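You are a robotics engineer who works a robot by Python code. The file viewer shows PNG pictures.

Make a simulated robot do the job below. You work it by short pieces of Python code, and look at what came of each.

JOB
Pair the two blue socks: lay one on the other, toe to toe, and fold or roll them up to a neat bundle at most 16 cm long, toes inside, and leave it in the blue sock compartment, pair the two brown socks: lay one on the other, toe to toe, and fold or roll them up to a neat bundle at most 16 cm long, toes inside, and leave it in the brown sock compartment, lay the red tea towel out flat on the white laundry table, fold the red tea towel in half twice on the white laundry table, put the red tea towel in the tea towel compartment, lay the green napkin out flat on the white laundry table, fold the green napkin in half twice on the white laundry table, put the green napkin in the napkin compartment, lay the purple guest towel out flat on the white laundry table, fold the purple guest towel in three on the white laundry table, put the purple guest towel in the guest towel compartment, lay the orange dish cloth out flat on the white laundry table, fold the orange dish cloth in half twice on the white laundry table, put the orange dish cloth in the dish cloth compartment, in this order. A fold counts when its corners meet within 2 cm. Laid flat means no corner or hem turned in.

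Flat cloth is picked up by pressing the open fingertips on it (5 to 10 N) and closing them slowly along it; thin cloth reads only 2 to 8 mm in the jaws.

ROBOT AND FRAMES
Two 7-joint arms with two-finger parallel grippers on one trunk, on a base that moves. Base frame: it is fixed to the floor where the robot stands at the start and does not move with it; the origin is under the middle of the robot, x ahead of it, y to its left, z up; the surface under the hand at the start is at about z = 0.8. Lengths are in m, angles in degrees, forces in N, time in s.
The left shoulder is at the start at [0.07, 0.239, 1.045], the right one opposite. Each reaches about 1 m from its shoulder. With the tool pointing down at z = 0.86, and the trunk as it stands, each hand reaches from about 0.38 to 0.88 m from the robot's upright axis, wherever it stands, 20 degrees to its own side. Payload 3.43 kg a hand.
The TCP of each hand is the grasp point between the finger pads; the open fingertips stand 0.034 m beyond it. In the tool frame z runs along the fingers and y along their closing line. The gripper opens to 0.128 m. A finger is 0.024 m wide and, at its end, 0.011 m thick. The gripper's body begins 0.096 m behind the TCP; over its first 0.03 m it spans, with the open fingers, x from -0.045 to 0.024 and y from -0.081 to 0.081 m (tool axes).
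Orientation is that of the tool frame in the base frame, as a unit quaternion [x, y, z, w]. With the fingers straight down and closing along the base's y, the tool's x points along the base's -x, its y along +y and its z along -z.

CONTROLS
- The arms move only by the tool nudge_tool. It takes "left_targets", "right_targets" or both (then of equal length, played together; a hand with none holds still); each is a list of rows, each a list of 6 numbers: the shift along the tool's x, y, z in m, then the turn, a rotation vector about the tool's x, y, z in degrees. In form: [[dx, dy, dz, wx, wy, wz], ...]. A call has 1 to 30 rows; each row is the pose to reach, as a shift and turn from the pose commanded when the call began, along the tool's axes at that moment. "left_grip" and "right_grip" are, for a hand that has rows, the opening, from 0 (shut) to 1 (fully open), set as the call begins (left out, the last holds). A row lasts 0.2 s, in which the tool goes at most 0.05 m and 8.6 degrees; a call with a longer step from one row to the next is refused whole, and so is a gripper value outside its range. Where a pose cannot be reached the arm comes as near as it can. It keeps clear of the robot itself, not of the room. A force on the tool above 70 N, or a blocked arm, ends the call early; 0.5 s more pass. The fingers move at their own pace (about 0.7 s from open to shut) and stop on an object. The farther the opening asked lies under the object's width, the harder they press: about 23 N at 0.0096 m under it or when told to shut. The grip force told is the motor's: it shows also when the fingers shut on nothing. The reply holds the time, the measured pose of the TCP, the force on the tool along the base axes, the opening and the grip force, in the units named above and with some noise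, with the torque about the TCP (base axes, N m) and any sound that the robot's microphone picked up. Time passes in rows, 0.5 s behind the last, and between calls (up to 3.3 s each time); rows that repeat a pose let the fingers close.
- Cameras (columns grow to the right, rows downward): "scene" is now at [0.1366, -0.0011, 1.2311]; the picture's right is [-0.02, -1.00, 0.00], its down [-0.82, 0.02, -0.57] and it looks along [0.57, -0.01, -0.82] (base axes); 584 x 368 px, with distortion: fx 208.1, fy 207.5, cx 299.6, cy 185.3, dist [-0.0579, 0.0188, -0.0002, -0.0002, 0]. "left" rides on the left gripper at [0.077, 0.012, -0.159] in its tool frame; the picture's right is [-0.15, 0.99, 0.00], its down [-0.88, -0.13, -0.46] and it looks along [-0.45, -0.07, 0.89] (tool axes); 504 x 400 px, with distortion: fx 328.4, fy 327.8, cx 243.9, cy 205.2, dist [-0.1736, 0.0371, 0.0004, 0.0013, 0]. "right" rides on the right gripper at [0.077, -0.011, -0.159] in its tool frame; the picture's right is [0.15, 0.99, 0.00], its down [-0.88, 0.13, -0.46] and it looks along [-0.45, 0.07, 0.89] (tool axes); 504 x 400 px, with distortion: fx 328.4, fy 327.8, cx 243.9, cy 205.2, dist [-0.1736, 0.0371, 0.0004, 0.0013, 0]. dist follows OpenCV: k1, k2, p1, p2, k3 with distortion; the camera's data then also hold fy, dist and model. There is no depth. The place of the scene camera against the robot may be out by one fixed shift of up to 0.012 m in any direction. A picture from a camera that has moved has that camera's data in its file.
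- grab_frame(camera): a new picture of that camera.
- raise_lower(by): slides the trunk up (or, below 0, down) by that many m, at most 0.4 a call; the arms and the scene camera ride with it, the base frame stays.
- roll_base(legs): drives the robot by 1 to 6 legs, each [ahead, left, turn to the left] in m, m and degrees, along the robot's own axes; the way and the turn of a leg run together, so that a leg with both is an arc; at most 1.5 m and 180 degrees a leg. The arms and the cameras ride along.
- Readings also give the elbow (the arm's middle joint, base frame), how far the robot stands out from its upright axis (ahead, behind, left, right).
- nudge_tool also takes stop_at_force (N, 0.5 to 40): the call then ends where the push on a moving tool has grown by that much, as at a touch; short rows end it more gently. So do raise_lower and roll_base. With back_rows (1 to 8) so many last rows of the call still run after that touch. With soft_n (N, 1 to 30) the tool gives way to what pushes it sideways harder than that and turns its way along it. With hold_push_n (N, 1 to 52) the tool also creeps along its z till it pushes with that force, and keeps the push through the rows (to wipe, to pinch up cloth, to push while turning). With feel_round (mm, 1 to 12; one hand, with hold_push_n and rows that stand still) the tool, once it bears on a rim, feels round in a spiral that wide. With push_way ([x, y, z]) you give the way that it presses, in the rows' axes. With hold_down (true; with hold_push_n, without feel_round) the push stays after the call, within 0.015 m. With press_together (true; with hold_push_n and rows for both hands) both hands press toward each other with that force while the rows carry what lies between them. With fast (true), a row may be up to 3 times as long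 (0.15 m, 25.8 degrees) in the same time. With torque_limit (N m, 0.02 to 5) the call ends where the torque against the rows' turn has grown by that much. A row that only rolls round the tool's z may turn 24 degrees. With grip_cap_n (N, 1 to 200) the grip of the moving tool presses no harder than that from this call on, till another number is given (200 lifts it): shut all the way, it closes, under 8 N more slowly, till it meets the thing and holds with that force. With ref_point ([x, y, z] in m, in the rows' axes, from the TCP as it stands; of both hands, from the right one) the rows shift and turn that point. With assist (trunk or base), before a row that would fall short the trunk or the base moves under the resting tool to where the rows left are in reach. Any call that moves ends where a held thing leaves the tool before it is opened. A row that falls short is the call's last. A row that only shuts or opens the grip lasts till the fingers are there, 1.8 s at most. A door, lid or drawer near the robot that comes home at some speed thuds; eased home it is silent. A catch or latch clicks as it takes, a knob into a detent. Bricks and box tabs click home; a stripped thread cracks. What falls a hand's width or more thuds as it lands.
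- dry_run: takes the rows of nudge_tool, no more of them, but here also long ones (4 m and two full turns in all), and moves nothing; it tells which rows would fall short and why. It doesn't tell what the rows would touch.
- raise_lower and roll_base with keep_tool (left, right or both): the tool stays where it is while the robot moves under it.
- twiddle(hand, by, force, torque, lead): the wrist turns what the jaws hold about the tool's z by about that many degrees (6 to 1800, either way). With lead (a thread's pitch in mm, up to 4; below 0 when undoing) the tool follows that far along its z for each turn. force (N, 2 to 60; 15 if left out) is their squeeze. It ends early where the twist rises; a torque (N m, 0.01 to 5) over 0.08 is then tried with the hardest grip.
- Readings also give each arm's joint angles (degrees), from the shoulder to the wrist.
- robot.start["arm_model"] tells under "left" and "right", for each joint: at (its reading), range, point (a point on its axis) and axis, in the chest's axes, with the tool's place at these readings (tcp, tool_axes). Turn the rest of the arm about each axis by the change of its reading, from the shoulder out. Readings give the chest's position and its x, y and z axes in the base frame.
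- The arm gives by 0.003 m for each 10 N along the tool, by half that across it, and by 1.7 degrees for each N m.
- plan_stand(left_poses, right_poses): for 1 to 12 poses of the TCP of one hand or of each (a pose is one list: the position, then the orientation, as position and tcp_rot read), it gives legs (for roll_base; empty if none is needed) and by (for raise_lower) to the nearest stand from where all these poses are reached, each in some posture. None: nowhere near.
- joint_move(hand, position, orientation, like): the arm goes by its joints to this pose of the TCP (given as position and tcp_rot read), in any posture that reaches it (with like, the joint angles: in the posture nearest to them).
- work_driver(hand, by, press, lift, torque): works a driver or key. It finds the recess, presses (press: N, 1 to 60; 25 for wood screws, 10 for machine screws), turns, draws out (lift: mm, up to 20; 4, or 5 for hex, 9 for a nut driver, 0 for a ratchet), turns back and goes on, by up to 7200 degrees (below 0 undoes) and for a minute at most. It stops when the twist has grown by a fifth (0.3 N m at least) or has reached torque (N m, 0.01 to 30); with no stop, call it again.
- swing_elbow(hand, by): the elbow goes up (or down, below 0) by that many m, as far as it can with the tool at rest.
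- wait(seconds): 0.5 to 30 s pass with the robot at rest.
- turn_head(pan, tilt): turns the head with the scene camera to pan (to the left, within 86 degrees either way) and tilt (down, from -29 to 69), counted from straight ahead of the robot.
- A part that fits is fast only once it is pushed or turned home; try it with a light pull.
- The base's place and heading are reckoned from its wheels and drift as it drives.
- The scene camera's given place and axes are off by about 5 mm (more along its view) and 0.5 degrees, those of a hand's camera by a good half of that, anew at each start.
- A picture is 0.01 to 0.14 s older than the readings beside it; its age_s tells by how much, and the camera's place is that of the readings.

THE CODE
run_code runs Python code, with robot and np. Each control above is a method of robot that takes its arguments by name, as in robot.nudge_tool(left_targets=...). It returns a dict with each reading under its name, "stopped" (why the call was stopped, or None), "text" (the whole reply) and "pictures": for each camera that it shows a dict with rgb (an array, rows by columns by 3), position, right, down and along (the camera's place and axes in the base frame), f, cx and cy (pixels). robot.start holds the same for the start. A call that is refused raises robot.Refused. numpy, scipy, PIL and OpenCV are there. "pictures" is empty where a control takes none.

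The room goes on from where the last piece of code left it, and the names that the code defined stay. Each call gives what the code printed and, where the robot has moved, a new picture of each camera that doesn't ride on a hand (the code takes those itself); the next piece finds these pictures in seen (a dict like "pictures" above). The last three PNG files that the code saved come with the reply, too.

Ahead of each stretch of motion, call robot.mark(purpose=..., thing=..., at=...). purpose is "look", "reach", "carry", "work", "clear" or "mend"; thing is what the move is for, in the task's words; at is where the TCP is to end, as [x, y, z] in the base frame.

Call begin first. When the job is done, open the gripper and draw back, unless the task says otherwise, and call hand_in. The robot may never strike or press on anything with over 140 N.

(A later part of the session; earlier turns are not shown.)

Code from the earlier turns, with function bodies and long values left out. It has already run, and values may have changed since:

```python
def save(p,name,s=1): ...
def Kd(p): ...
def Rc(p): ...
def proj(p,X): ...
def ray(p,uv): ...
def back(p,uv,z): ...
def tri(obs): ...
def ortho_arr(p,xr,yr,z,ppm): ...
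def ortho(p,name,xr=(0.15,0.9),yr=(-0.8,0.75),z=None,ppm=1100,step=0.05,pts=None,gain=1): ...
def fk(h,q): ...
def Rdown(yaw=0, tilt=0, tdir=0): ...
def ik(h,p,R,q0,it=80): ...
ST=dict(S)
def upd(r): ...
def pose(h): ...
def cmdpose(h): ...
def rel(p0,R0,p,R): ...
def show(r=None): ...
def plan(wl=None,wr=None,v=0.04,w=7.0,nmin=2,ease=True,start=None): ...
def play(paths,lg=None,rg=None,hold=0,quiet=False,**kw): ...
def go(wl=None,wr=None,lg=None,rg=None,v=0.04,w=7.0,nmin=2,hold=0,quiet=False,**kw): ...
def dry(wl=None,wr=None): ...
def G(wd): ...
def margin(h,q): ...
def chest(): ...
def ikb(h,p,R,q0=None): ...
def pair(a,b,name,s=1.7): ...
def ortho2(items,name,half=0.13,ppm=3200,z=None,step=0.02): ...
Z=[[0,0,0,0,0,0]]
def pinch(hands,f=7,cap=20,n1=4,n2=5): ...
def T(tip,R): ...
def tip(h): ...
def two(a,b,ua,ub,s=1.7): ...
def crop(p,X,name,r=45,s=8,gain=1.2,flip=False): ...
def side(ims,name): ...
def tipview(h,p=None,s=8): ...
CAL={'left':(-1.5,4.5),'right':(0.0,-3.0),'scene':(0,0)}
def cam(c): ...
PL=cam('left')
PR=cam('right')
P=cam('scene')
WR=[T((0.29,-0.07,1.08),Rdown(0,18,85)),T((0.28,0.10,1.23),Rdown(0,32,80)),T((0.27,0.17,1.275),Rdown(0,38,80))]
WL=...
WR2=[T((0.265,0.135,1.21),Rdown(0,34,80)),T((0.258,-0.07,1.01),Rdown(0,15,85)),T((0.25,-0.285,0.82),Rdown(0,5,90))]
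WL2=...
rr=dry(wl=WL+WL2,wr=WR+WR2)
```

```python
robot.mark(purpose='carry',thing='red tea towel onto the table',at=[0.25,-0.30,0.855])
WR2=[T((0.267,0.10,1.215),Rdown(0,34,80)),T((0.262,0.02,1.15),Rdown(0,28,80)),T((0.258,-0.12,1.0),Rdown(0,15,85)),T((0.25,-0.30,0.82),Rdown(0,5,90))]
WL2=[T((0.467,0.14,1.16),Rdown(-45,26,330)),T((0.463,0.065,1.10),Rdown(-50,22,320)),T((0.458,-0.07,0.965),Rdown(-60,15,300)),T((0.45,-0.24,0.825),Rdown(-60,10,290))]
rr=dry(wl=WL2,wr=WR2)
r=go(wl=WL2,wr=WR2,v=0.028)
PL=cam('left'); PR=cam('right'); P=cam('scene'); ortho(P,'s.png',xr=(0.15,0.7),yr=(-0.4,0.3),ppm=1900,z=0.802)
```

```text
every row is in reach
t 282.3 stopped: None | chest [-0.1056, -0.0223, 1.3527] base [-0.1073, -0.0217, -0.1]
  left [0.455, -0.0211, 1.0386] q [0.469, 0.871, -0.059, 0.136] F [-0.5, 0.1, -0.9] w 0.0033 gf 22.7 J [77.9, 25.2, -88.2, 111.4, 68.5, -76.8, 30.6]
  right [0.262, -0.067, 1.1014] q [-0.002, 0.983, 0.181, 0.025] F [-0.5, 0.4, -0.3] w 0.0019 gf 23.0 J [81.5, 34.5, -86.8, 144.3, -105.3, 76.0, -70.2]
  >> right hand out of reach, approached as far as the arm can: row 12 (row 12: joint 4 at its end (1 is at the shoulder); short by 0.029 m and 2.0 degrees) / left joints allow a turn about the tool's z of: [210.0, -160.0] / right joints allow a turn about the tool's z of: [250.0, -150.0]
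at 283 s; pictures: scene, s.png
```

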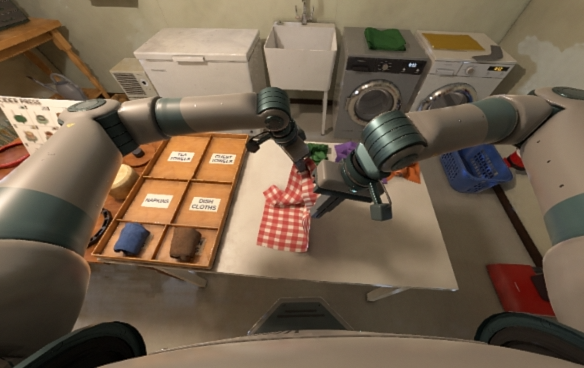

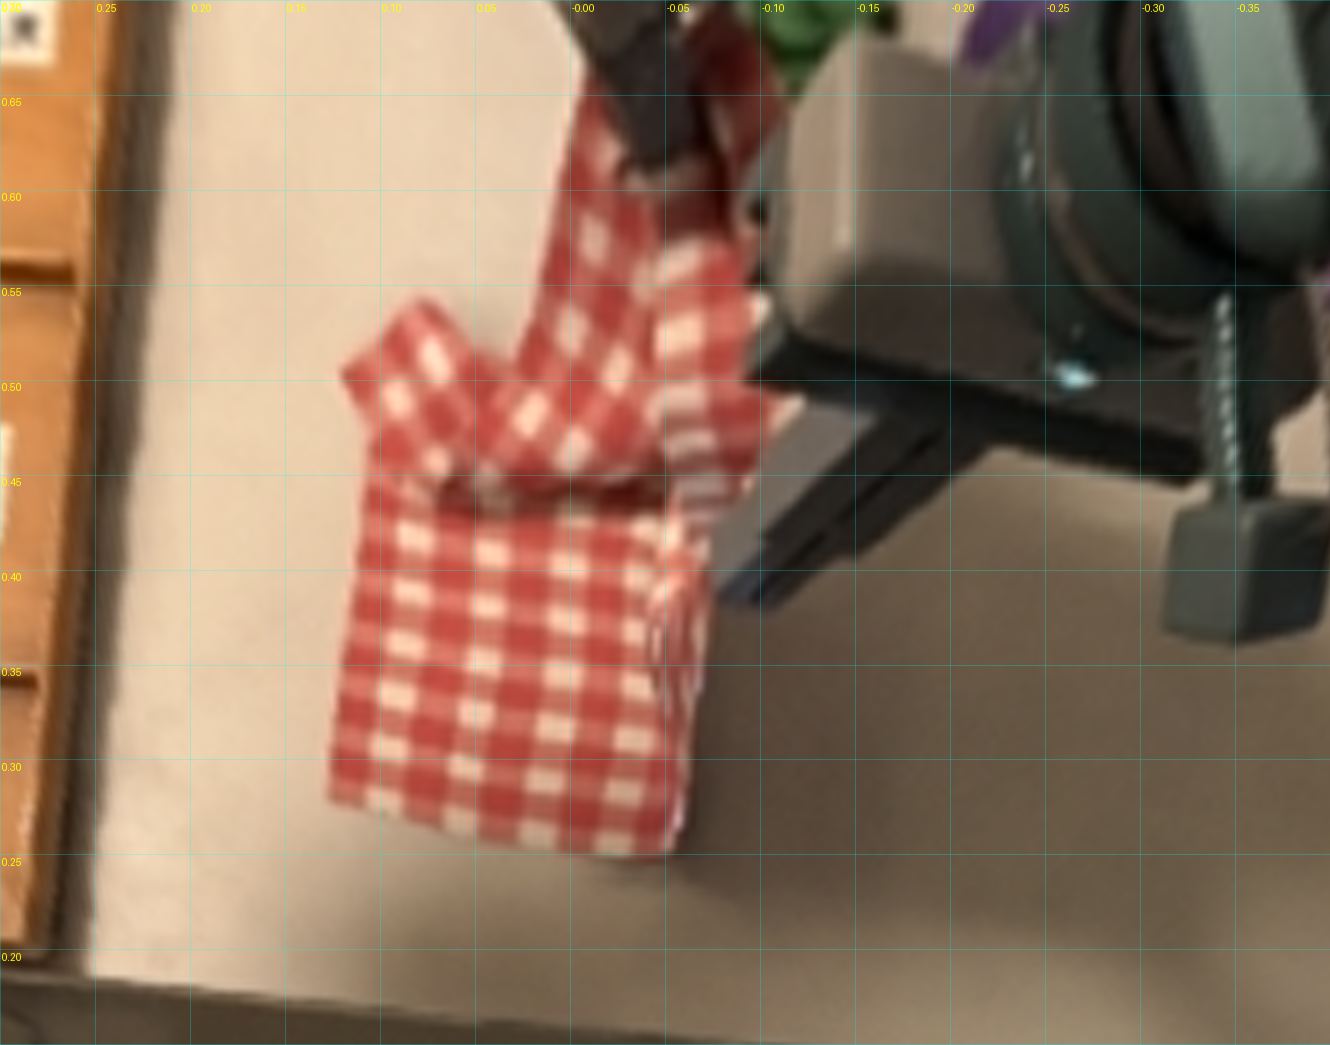

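```python
def drypath(paths):
    N=len(next(iter(paths.values()))); idx=np.unique(np.round(np.linspace(0,N-1,min(N,30))).astype(int)); a={}
    for h,x in paths.items():
        p0,R0=cmdpose(h); a[h+'_targets']=[rel(p0,R0,*x[i]) for i in idx]
    t=robot.dry_run(**a)['text']
    if 'short' in t: print('DRY(%d rows):'%len(idx),t); return False
    return True
def go(wl=None,wr=None,lg=None,rg=None,v=0.04,w=7.0,nmin=2,hold=0,pre=0,quiet=False,force=False,**kw):
    pa=plan(wl,wr,v,w,nmin)
    if not drypath(pa) and not force: raise RuntimeError('path falls short; nothing moved')
    if pre: pa={h:[cmdpose(h)]*pre+x for h,x in pa.items()}
    return play(pa,lg,rg,hold,quiet,**kw)
WR2=[T((0.27,-0.13,1.0),Rdown(0,8,90)),T((0.255,-0.29,0.82),Rdown(0,3,90))]
WL2=[T((0.465,-0.085,0.95),Rdown(-60,15,300)),T((0.455,-0.23,0.825),Rdown(-60,10,290))]
r=go(wl=WL2,wr=WR2,v=0.028)
P=cam('scene'); ortho(P,'s.png',xr=(0.15,0.7),yr=(-0.4,0.3),ppm=1900,z=0.802)
```

```text
t 286.0 stopped: None | chest [-0.1062, -0.0245, 1.3528] base [-0.1073, -0.0217, -0.1]
  left [0.4513, -0.2226, 0.8596] q [0.496, 0.864, -0.054, 0.068] F [0.2, -0.2, 0.0] w 0.0033 gf 22.8 J [64.6, -6.6, -95.1, 68.4, 64.8, -69.3, 19.5]
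  right [0.2538, -0.2938, 0.8537] q [-0.001, 1.0, 0.026, -0.001] F [0.6, -0.6, -0.4] w 0.0019 gf 22.5 J [63.0, 57.1, -108.6, 129.4, -129.4, 67.1, -98.4]
  >> left joints allow a turn about the tool's z of: [190.0, -170.0] / right joints allow a turn about the tool's z of: [320.0, -90.0]
at 286 s; pictures: scene, s.png
```

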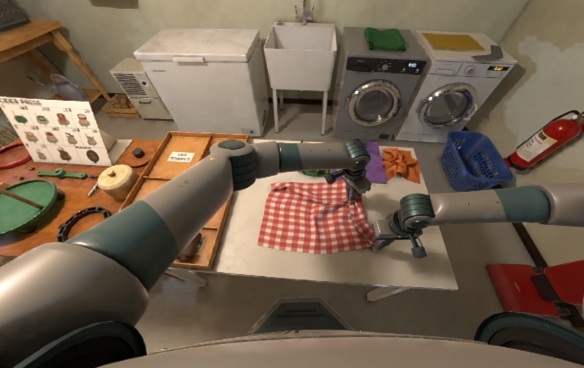

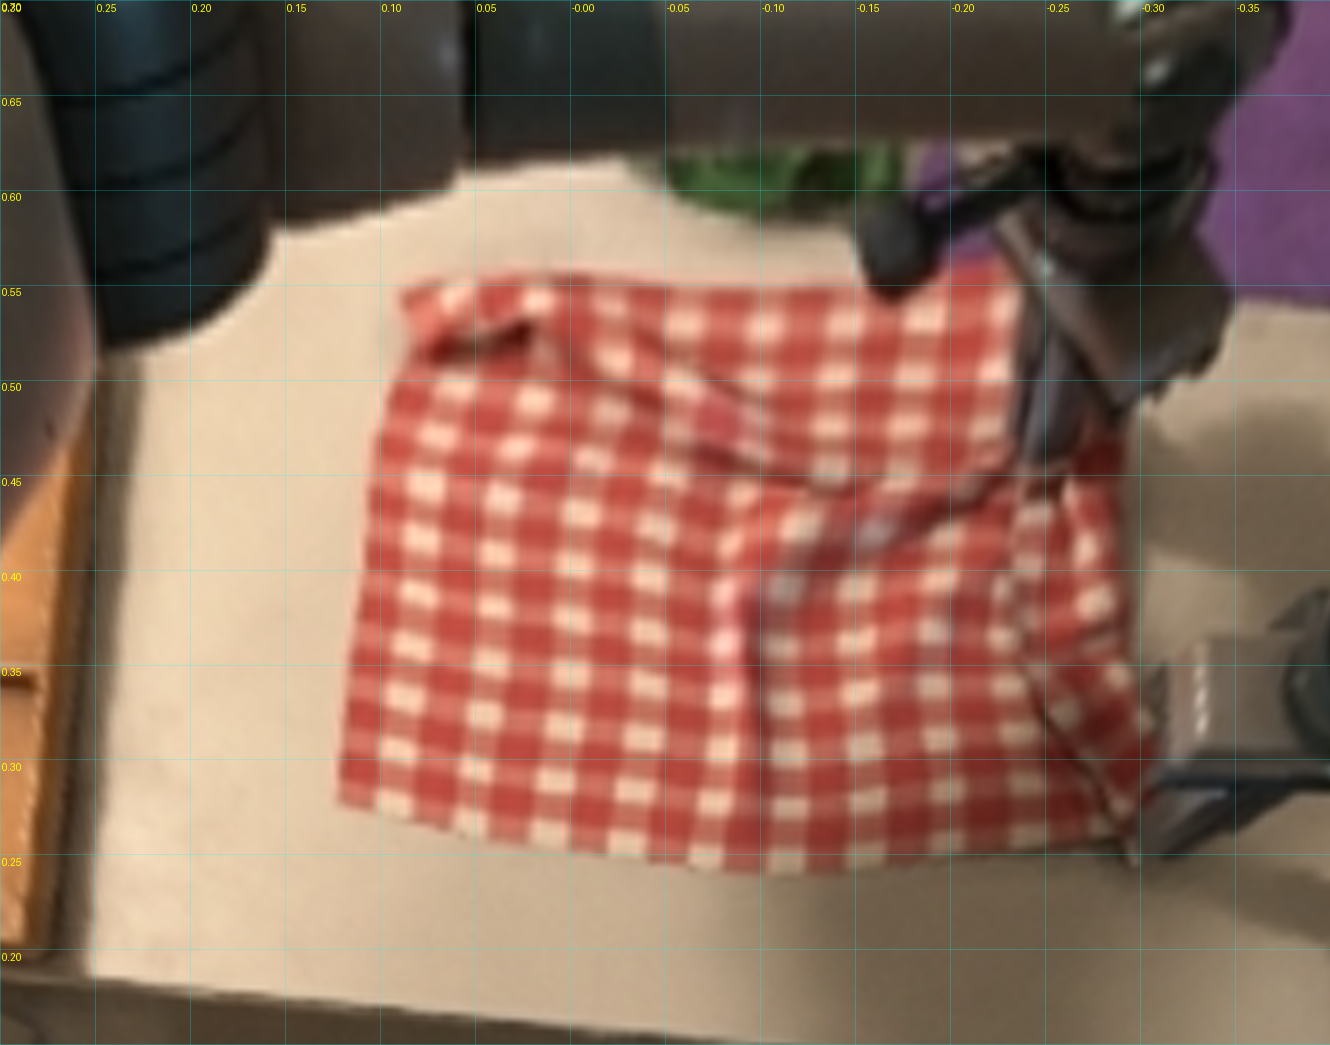

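```python
robot.mark(purpose='reach',thing='red tea towel, near left corner',at=[0.285,0.098,0.835])
p,R=cmdpose('left')
r=go(wl=[(p+[0,0,0.06],R),T((0.38,-0.05,0.92),Rdown(-35)),T((0.286,0.098,0.865),Rdown(-8))],lg=G(0.028),pre=2,v=0.04)
PL=cam('left'); save(PL,'h.png',2); ortho2([(PL,(0.286,0.098))],'o.png',z=0.802,half=0.07,ppm=6000,step=0.01)
P=cam('scene'); ortho(P,'s.png',xr=(0.15,0.7),yr=(-0.4,0.3),ppm=1900,z=0.802)
```

```text
t 294.6 stopped: None | chest [-0.1073, -0.0246, 1.3512] base [-0.1073, -0.0217, -0.1]
  left [0.2879, 0.0998, 0.8986] q [0.075, 0.997, -0.002, 0.0] F [0.3, 0.0, -0.3] w 0.0286 gf 0.1 J [60.4, 35.4, -94.5, 127.3, 57.4, -87.6, 85.3]
  right [0.2536, -0.2936, 0.8542] q [-0.001, 1.0, 0.026, -0.001] F [-1.1, -0.2, -0.5] w 0.0019 gf 23.5 J [63.2, 57.4, -108.5, 129.5, -129.0, 67.1, -98.7]
  >> left joints allow a turn about the tool's z of: [280.0, -110.0]
at 295 s; pictures: scene, h.png, o.png, s.png
```

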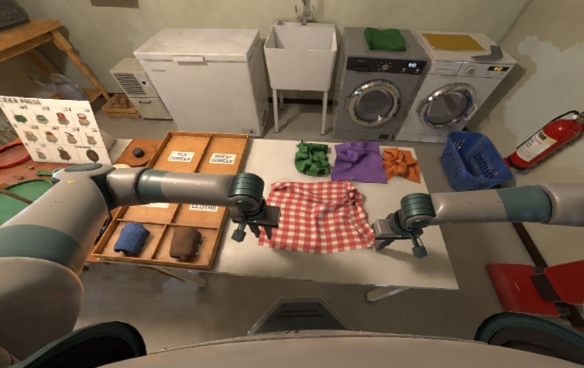

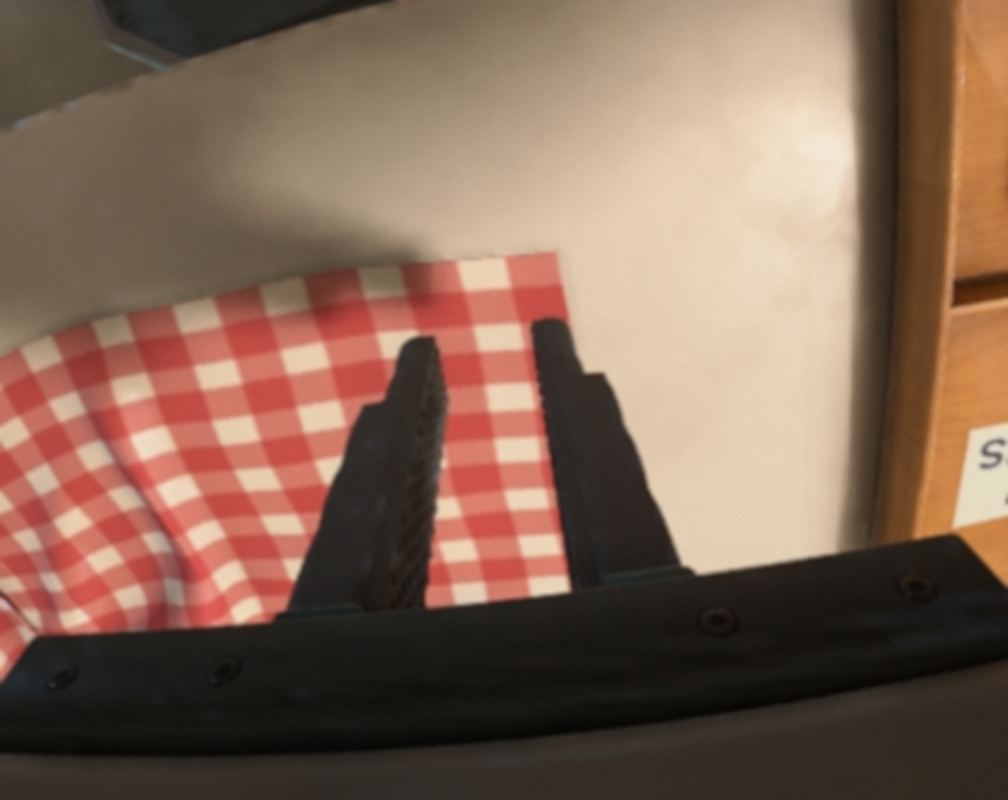

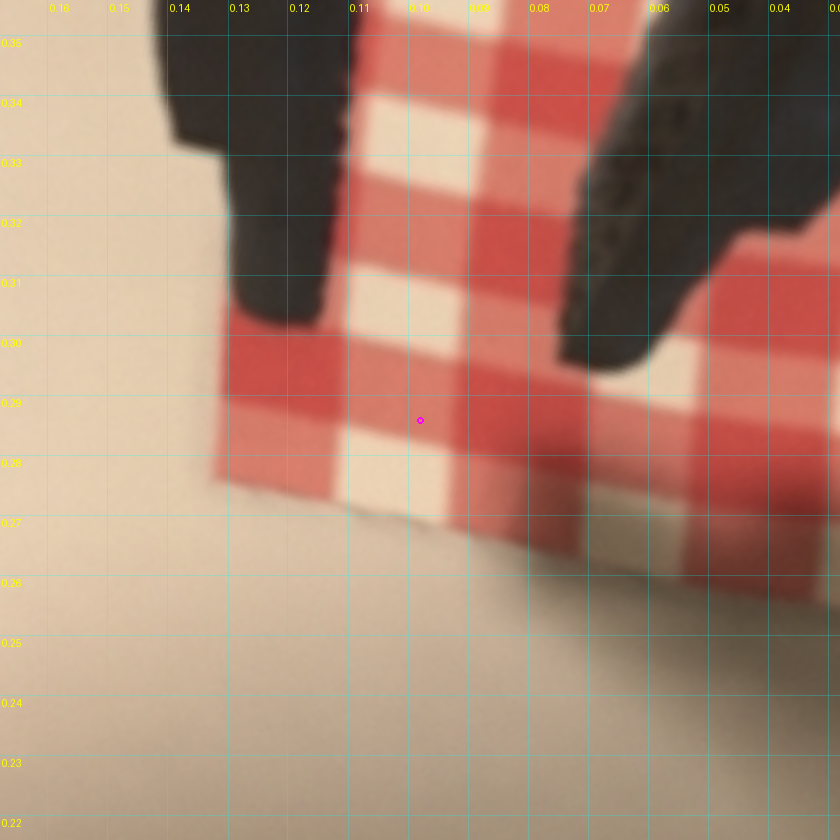

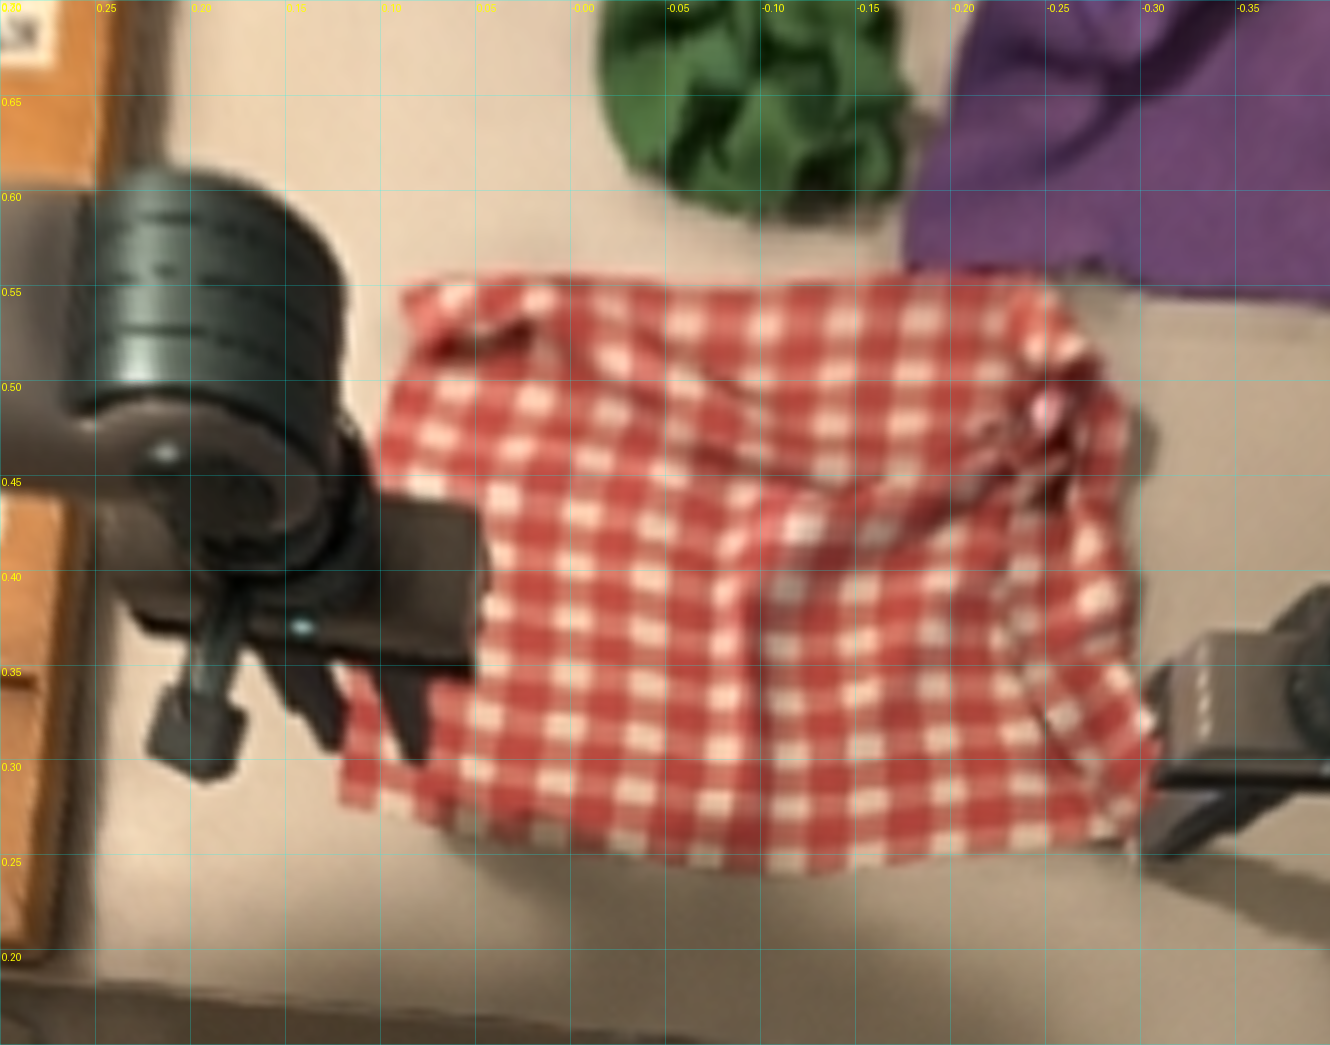

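```python
CAL['scene']=(2.0,0)
R_=Rdown(-10)
r=go(wl=[T((0.2815,0.108,0.83),R_),T((0.2815,0.108,0.804),R_)],v=0.025,quiet=True)
PL0=cam('left')
pinch(['left'],f=6)
PL=cam('left'); pair(PL0,PL,'h.png')
```

```text
pressed [('left', [0.2822, 0.1085, 0.8356], [0.2, -0.1, 8.5])]
t 302.8 stopped: None | chest [-0.1094, -0.0233, 1.3524] base [-0.1073, -0.0217, -0.1]
  left [0.2825, 0.1088, 0.8357] q [0.083, 0.997, -0.001, -0.001] F [-0.1, -0.2, 4.3] w 0.0 gf 1.2 J [55.3, 35.7, -98.1, 121.5, 50.6, -82.0, 81.5]
  right [0.2541, -0.2925, 0.8548] q [-0.001, 1.0, 0.026, -0.001] F [0.2, 0.2, -1.7] w 0.0019 gf 23.1 J [63.2, 57.3, -108.5, 129.4, -129.0, 67.0, -98.7]
  >> left joints allow a turn about the tool's z of: [280.0, -130.0]
at 303 s; pictures: scene, h.png
```

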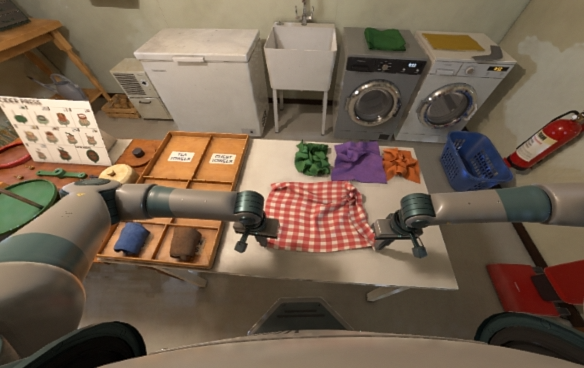

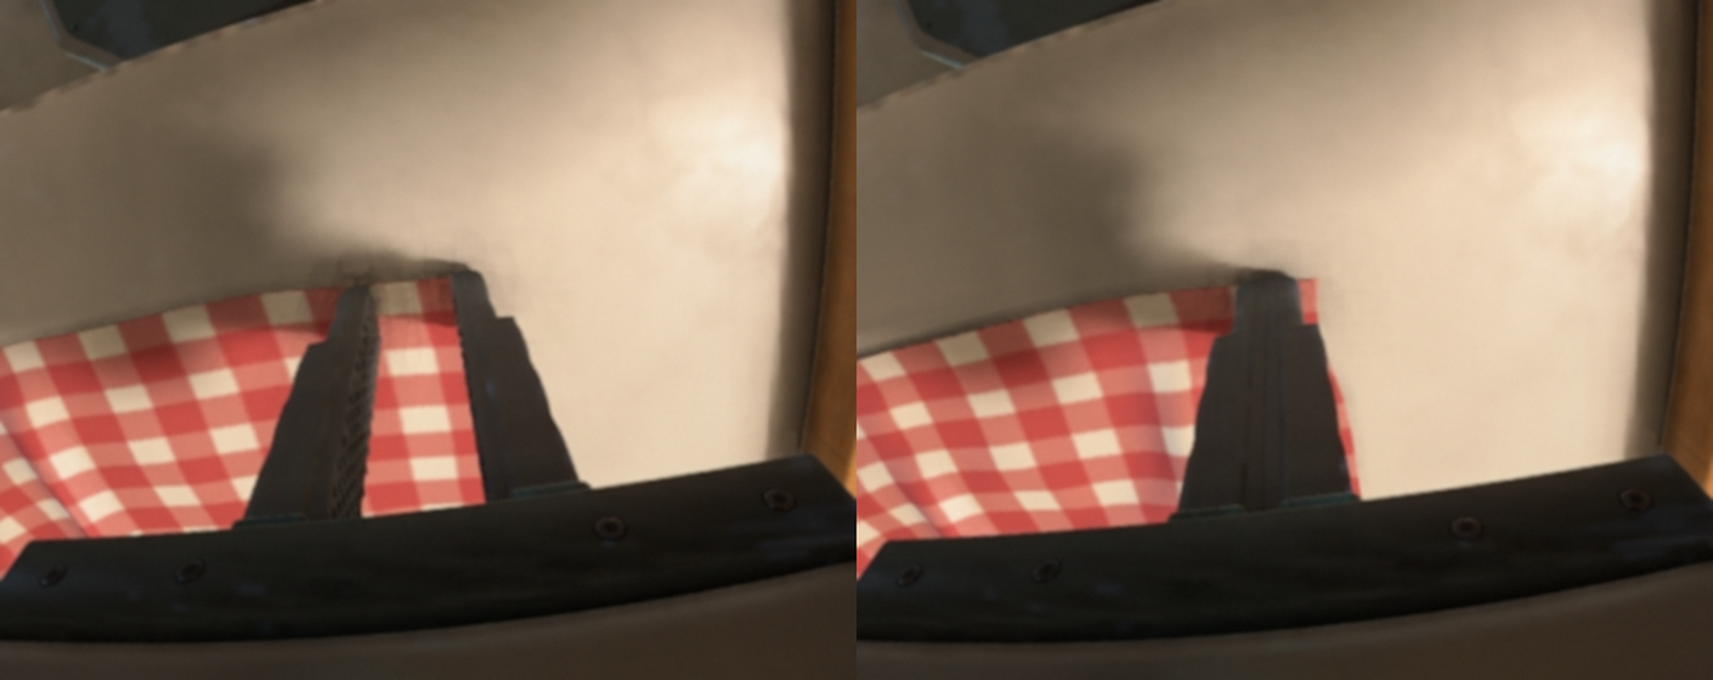

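```python
c=back(PL,[((1317+.5)/1.7-504.5,(279+.5)/1.7-.5)],0.802)[0]; print(c)
u=np.array([-0.174,-0.985,0]); w_=np.array([0.985,-0.174,0])
q=c+u*0.037+w_*0.014
robot.mark(purpose='mend',thing='red tea towel, near left corner (pinch missed)',at=[q[0],q[1],0.835])
p,R=cmdpose('left')
r=go(wl=[T((p[0],p[1],0.812),R_),T((q[0],q[1],0.812),R_),T((q[0],q[1],0.804),R_)],v=0.01,quiet=True,lg=G(0.048))
PL0=cam('left')
pinch(['left'],f=8,cap=6,n2=8)
print(ST['left_torque'])
PL=cam('left'); pair(PL0,PL,'h.png')
```

```text
[0.27834403 0.12788777 0.802     ]
pressed [('left', [0.2846, 0.0878, 0.8363], [-0.2, 0.4, 10.3])]
t 308.9 stopped: None | chest [-0.1075, -0.023, 1.3501] base [-0.1073, -0.0217, -0.1]
  left [0.2855, 0.0861, 0.8351] q [0.087, 0.996, 0.0, 0.0] F [-0.3, -3.4, 8.9] w 0.0098 gf 3.7 J [55.0, 32.6, -97.3, 119.9, 51.0, -83.5, 81.9]
  right [0.254, -0.2921, 0.8549] q [-0.002, 1.0, 0.029, -0.001] F [0.5, 2.5, -0.3] w 0.0019 gf 22.6 J [63.2, 57.4, -108.5, 129.4, -129.0, 66.8, -98.8]
  >> left joints allow a turn about the tool's z of: [280.0, -130.0]
[-0.04, -0.05, -0.06]
at 309 s; pictures: scene, h.png
```

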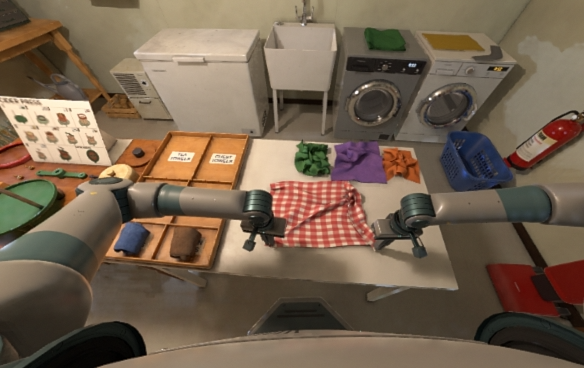

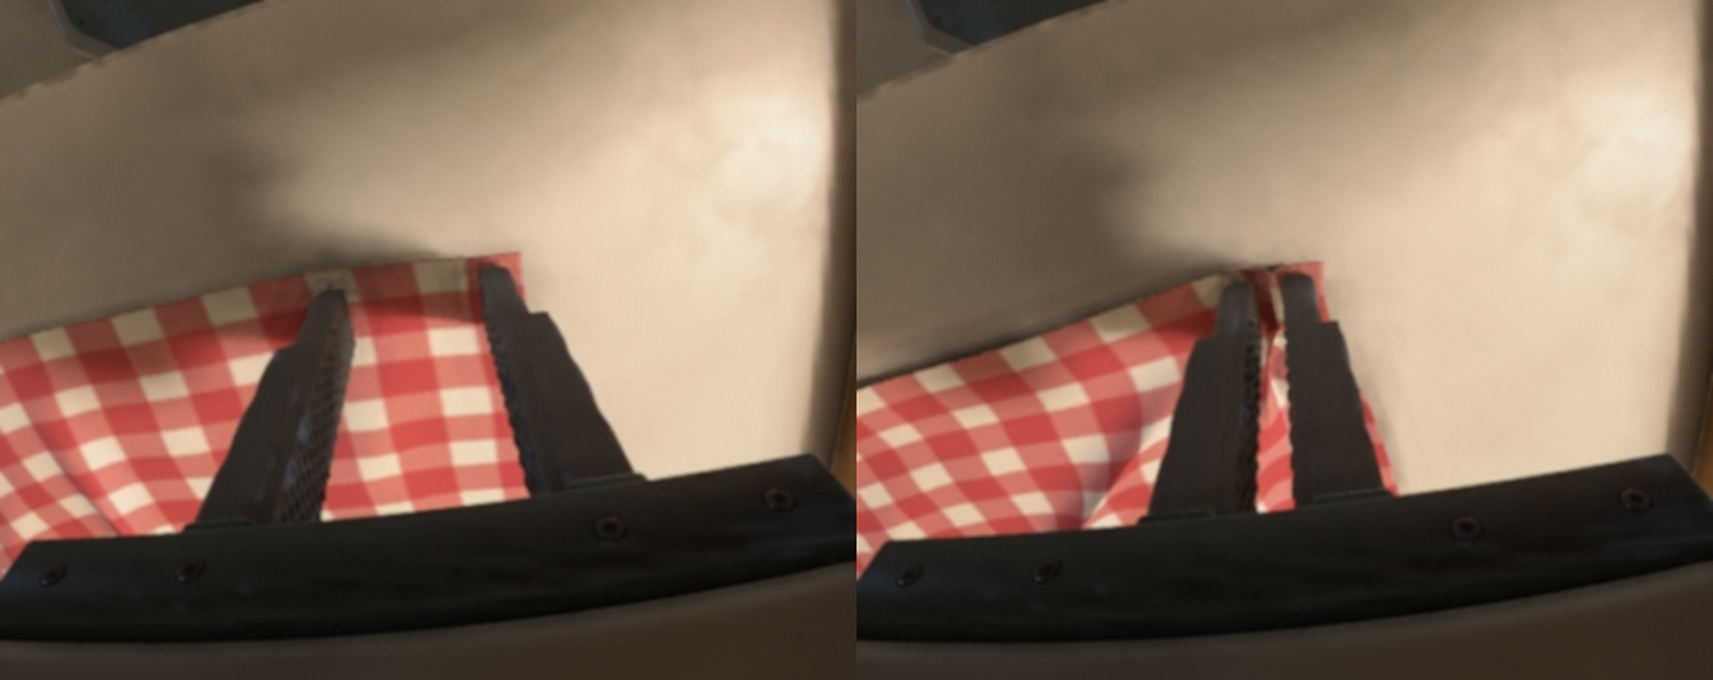

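```python
r=upd(robot.nudge_tool(left_targets=Z*4,right_targets=[[0,0.006,0,0,0,0]]+[[0,0.012,0,0,0,0]]*3,left_grip=0,grip_cap_n=20)); show(r)
PL=cam('left'); PR=cam('right'); pair(PL,PR,'h.png')
```

```text
t 310.3 stopped: None | chest [-0.1074, -0.023, 1.3501] base [-0.1073, -0.0218, -0.2]
  left [0.2854, 0.0864, 0.8351] q [0.089, 0.996, 0.001, 0.0] F [0.9, -1.3, 9.3] w 0.0027 gf 23.0 J [55.0, 32.7, -97.3, 120.1, 50.8, -83.4, 81.8]
  right [0.2545, -0.2806, 0.8555] q [-0.001, 1.0, 0.027, -0.001] F [0.9, 0.2, -0.5] w 0.0019 gf 22.8 J [62.8, 55.6, -108.1, 129.7, -129.4, 68.1, -96.9]
  >> left joints allow a turn about the tool's z of: [280.0, -130.0] / right joints allow a turn about the tool's z of: [310.0, -90.0]
at 310 s; pictures: scene, h.png
```

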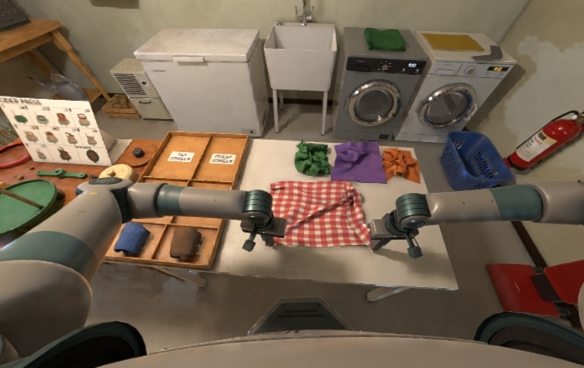

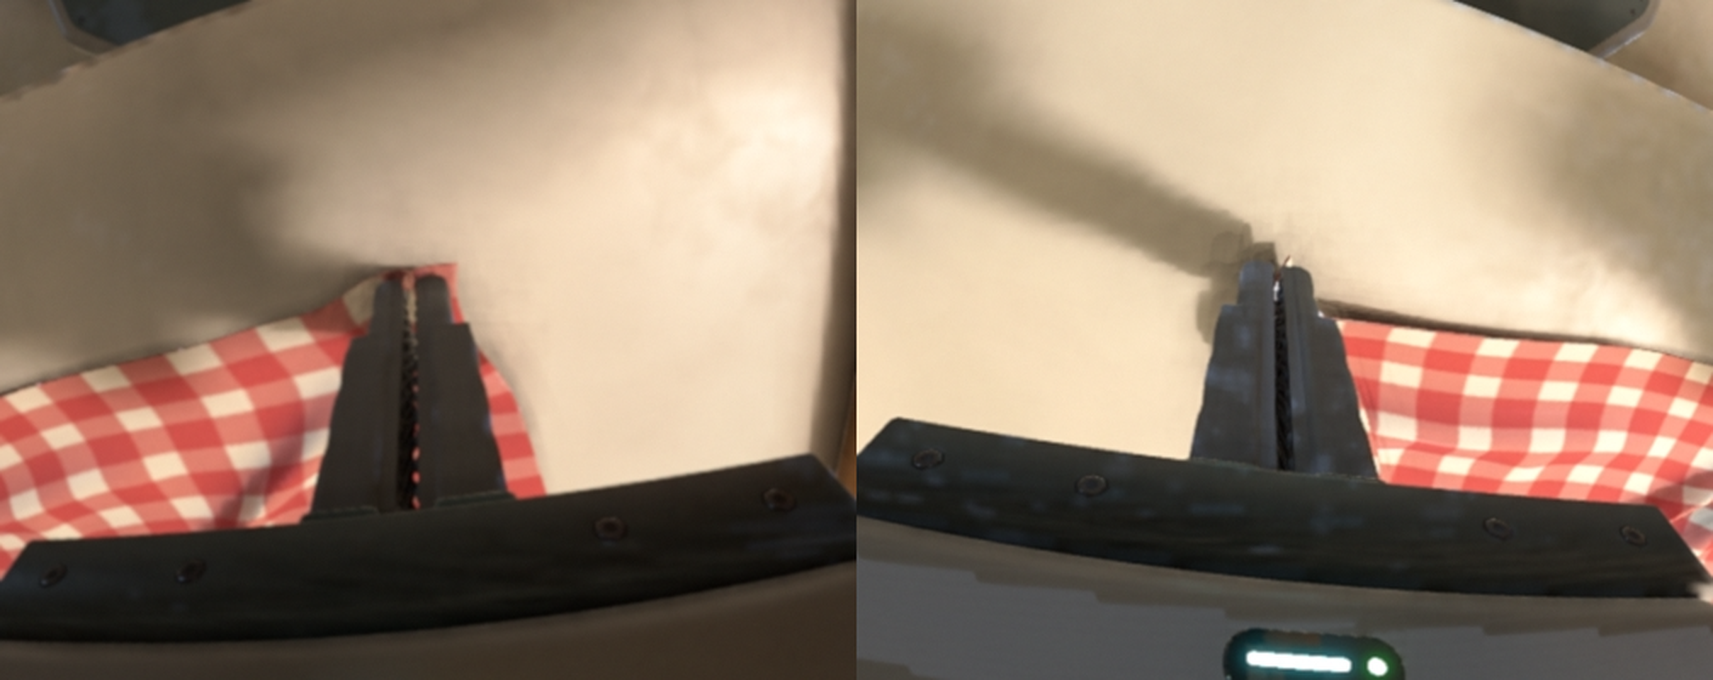

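```python
robot.mark(purpose='work',thing='shake out the red tea towel',at=[0.53,0.13,1.23])
def two_tips(c,sep,ang):
    e=np.array([-np.sin(np.radians(ang)),np.cos(np.radians(ang)),0]); c=np.array(c,float); return c+e*sep/2,c-e*sep/2
SEP=0.367
WL=[];WR=[]
for c,tl in(((0.31,-0.09,0.87),0),((0.42,-0.07,1.02),8),((0.52,-0.05,1.15),20),((0.54,-0.045,1.20),25)):
    a,b=two_tips(c,SEP,-5.5); WL.append(T(a,Rdown(-7,tl,0))); WR.append(T(b,Rdown(-3,tl,0)))
r=go(wl=WL,wr=WR,v=0.03,hold=2)
PL=cam('left'); PR=cam('right'); pair(PL,PR,'h.png'); P=cam('scene'); crop(P,(0.54,-0.045,1.03),'a.png',90,6)
```

```text
t 314.4 stopped: None | chest [-0.1062, -0.0226, 1.3516] base [-0.1073, -0.0217, -0.1]
  left [0.5434, 0.1382, 1.2313] q [0.059, 0.975, 0.015, 0.215] F [0.1, -0.4, -0.5] w 0.0027 gf 22.6 J [91.9, 36.7, -77.0, 110.7, 72.2, -95.4, 64.1]
  right [0.5082, -0.2255, 1.2319] q [0.029, 0.975, 0.004, 0.219] F [0.0, 1.2, -0.6] w 0.0019 gf 23.5 J [100.6, 44.2, -87.8, 118.1, -103.3, 88.0, -102.9]
  >> left joints allow a turn about the tool's z of: [240.0, -110.0] / right joints allow a turn about the tool's z of: [280.0, -70.0]
at 316 s; pictures: scene, h.png, a.png
```

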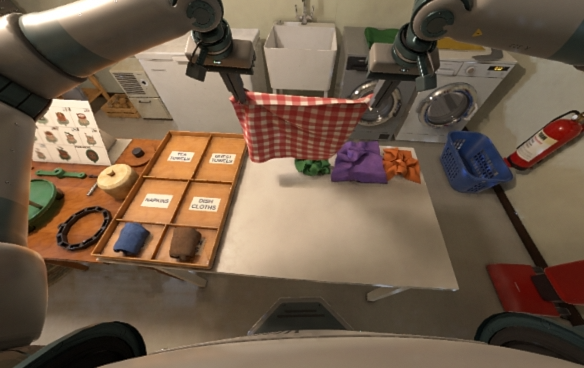

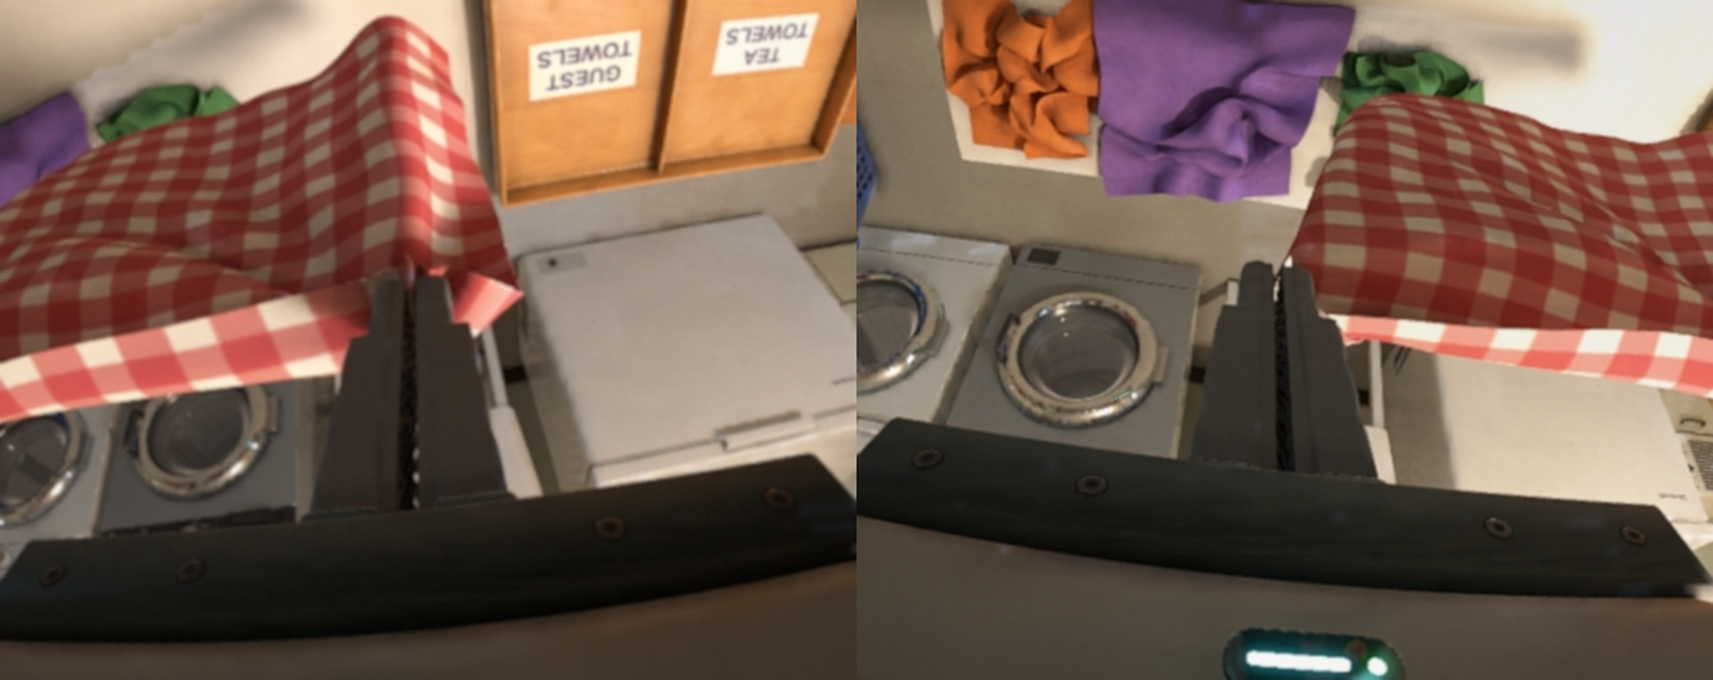

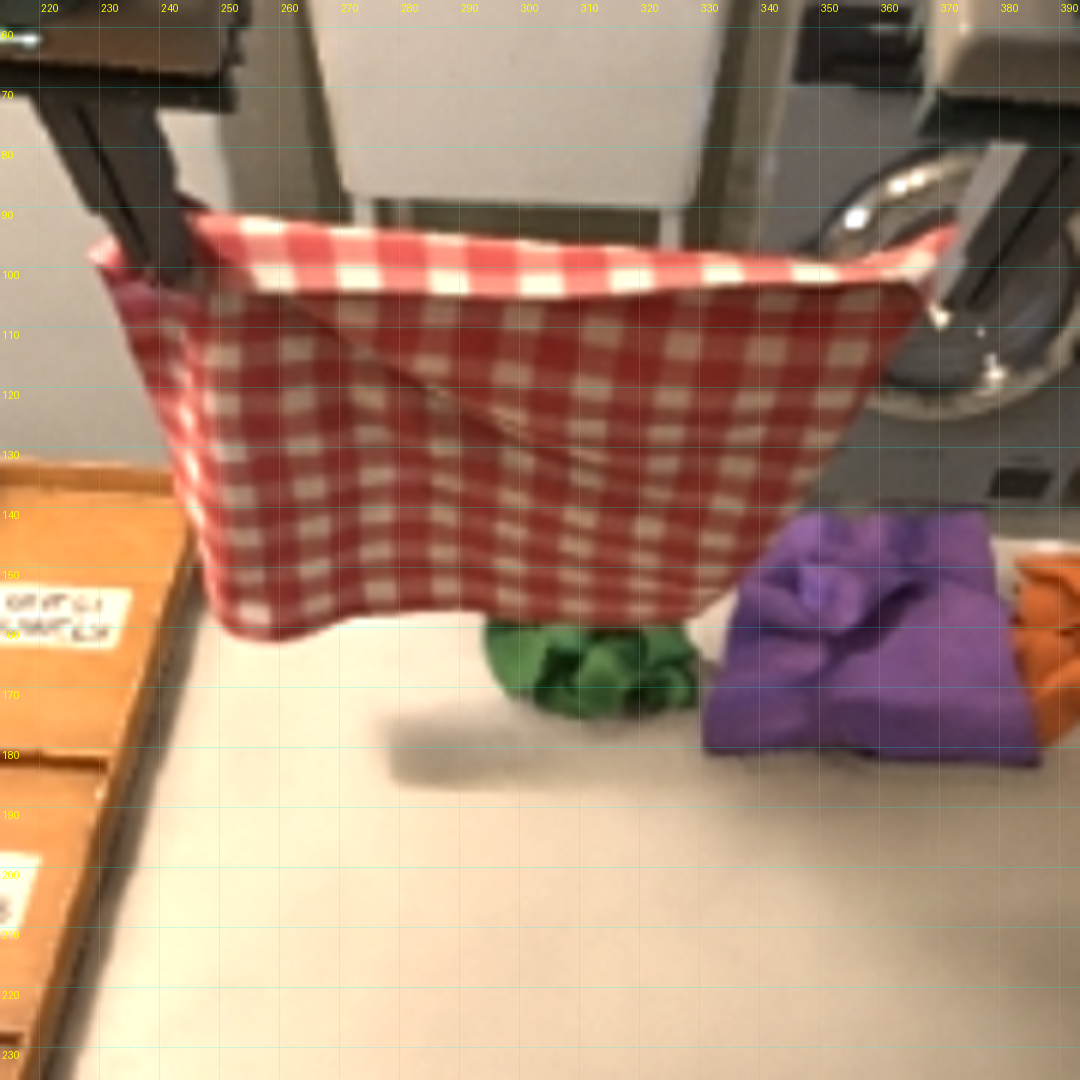

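```python
robot.mark(purpose='carry',thing='lay the red tea towel out flat',at=[0.235,0.14,0.84])
WL=[];WR=[]
for c,tl,yr in(((0.53,-0.045,1.145),20,-12),((0.48,-0.042,1.09),14,-20),((0.35,-0.038,0.95),3,-15),((0.245,-0.034,0.84),0,-8),((0.215,-0.032,0.812),0,-5.5)):
    a,b=two_tips(c,SEP+0.002,-5.5); WL.append(T(a,Rdown(-7,tl,0))); WR.append(T(b,Rdown(yr,tl,0)))
r=go(wl=WL,wr=WR,v=0.028)
PL=cam('left'); PR=cam('right'); pair(PL,PR,'h.png'); P=cam('scene'); ortho(P,'s.png',xr=(0.12,0.67),yr=(-0.4,0.3),ppm=1900,z=0.802)
```

```text
t 320.7 stopped: None | chest [-0.1076, -0.022, 1.3525] base [-0.1073, -0.0217, -0.1]
  left [0.2327, 0.152, 0.8463] q [0.062, 0.998, -0.003, 0.003] F [-0.4, -1.6, 0.1] w 0.0027 gf 23.2 J [51.1, 43.3, -97.6, 130.9, 45.4, -83.8, 85.0]
  right [0.1946, -0.2177, 0.8455] q [0.046, 0.999, -0.001, -0.001] F [-0.2, 1.5, -0.5] w 0.0019 gf 23.3 J [58.7, 44.5, -111.8, 135.6, -137.9, 78.9, -74.2]
  >> left joints allow a turn about the tool's z of: [290.0, -120.0] / right joints allow a turn about the tool's z of: [290.0, -120.0]
at 321 s; pictures: scene, h.png, s.png
```

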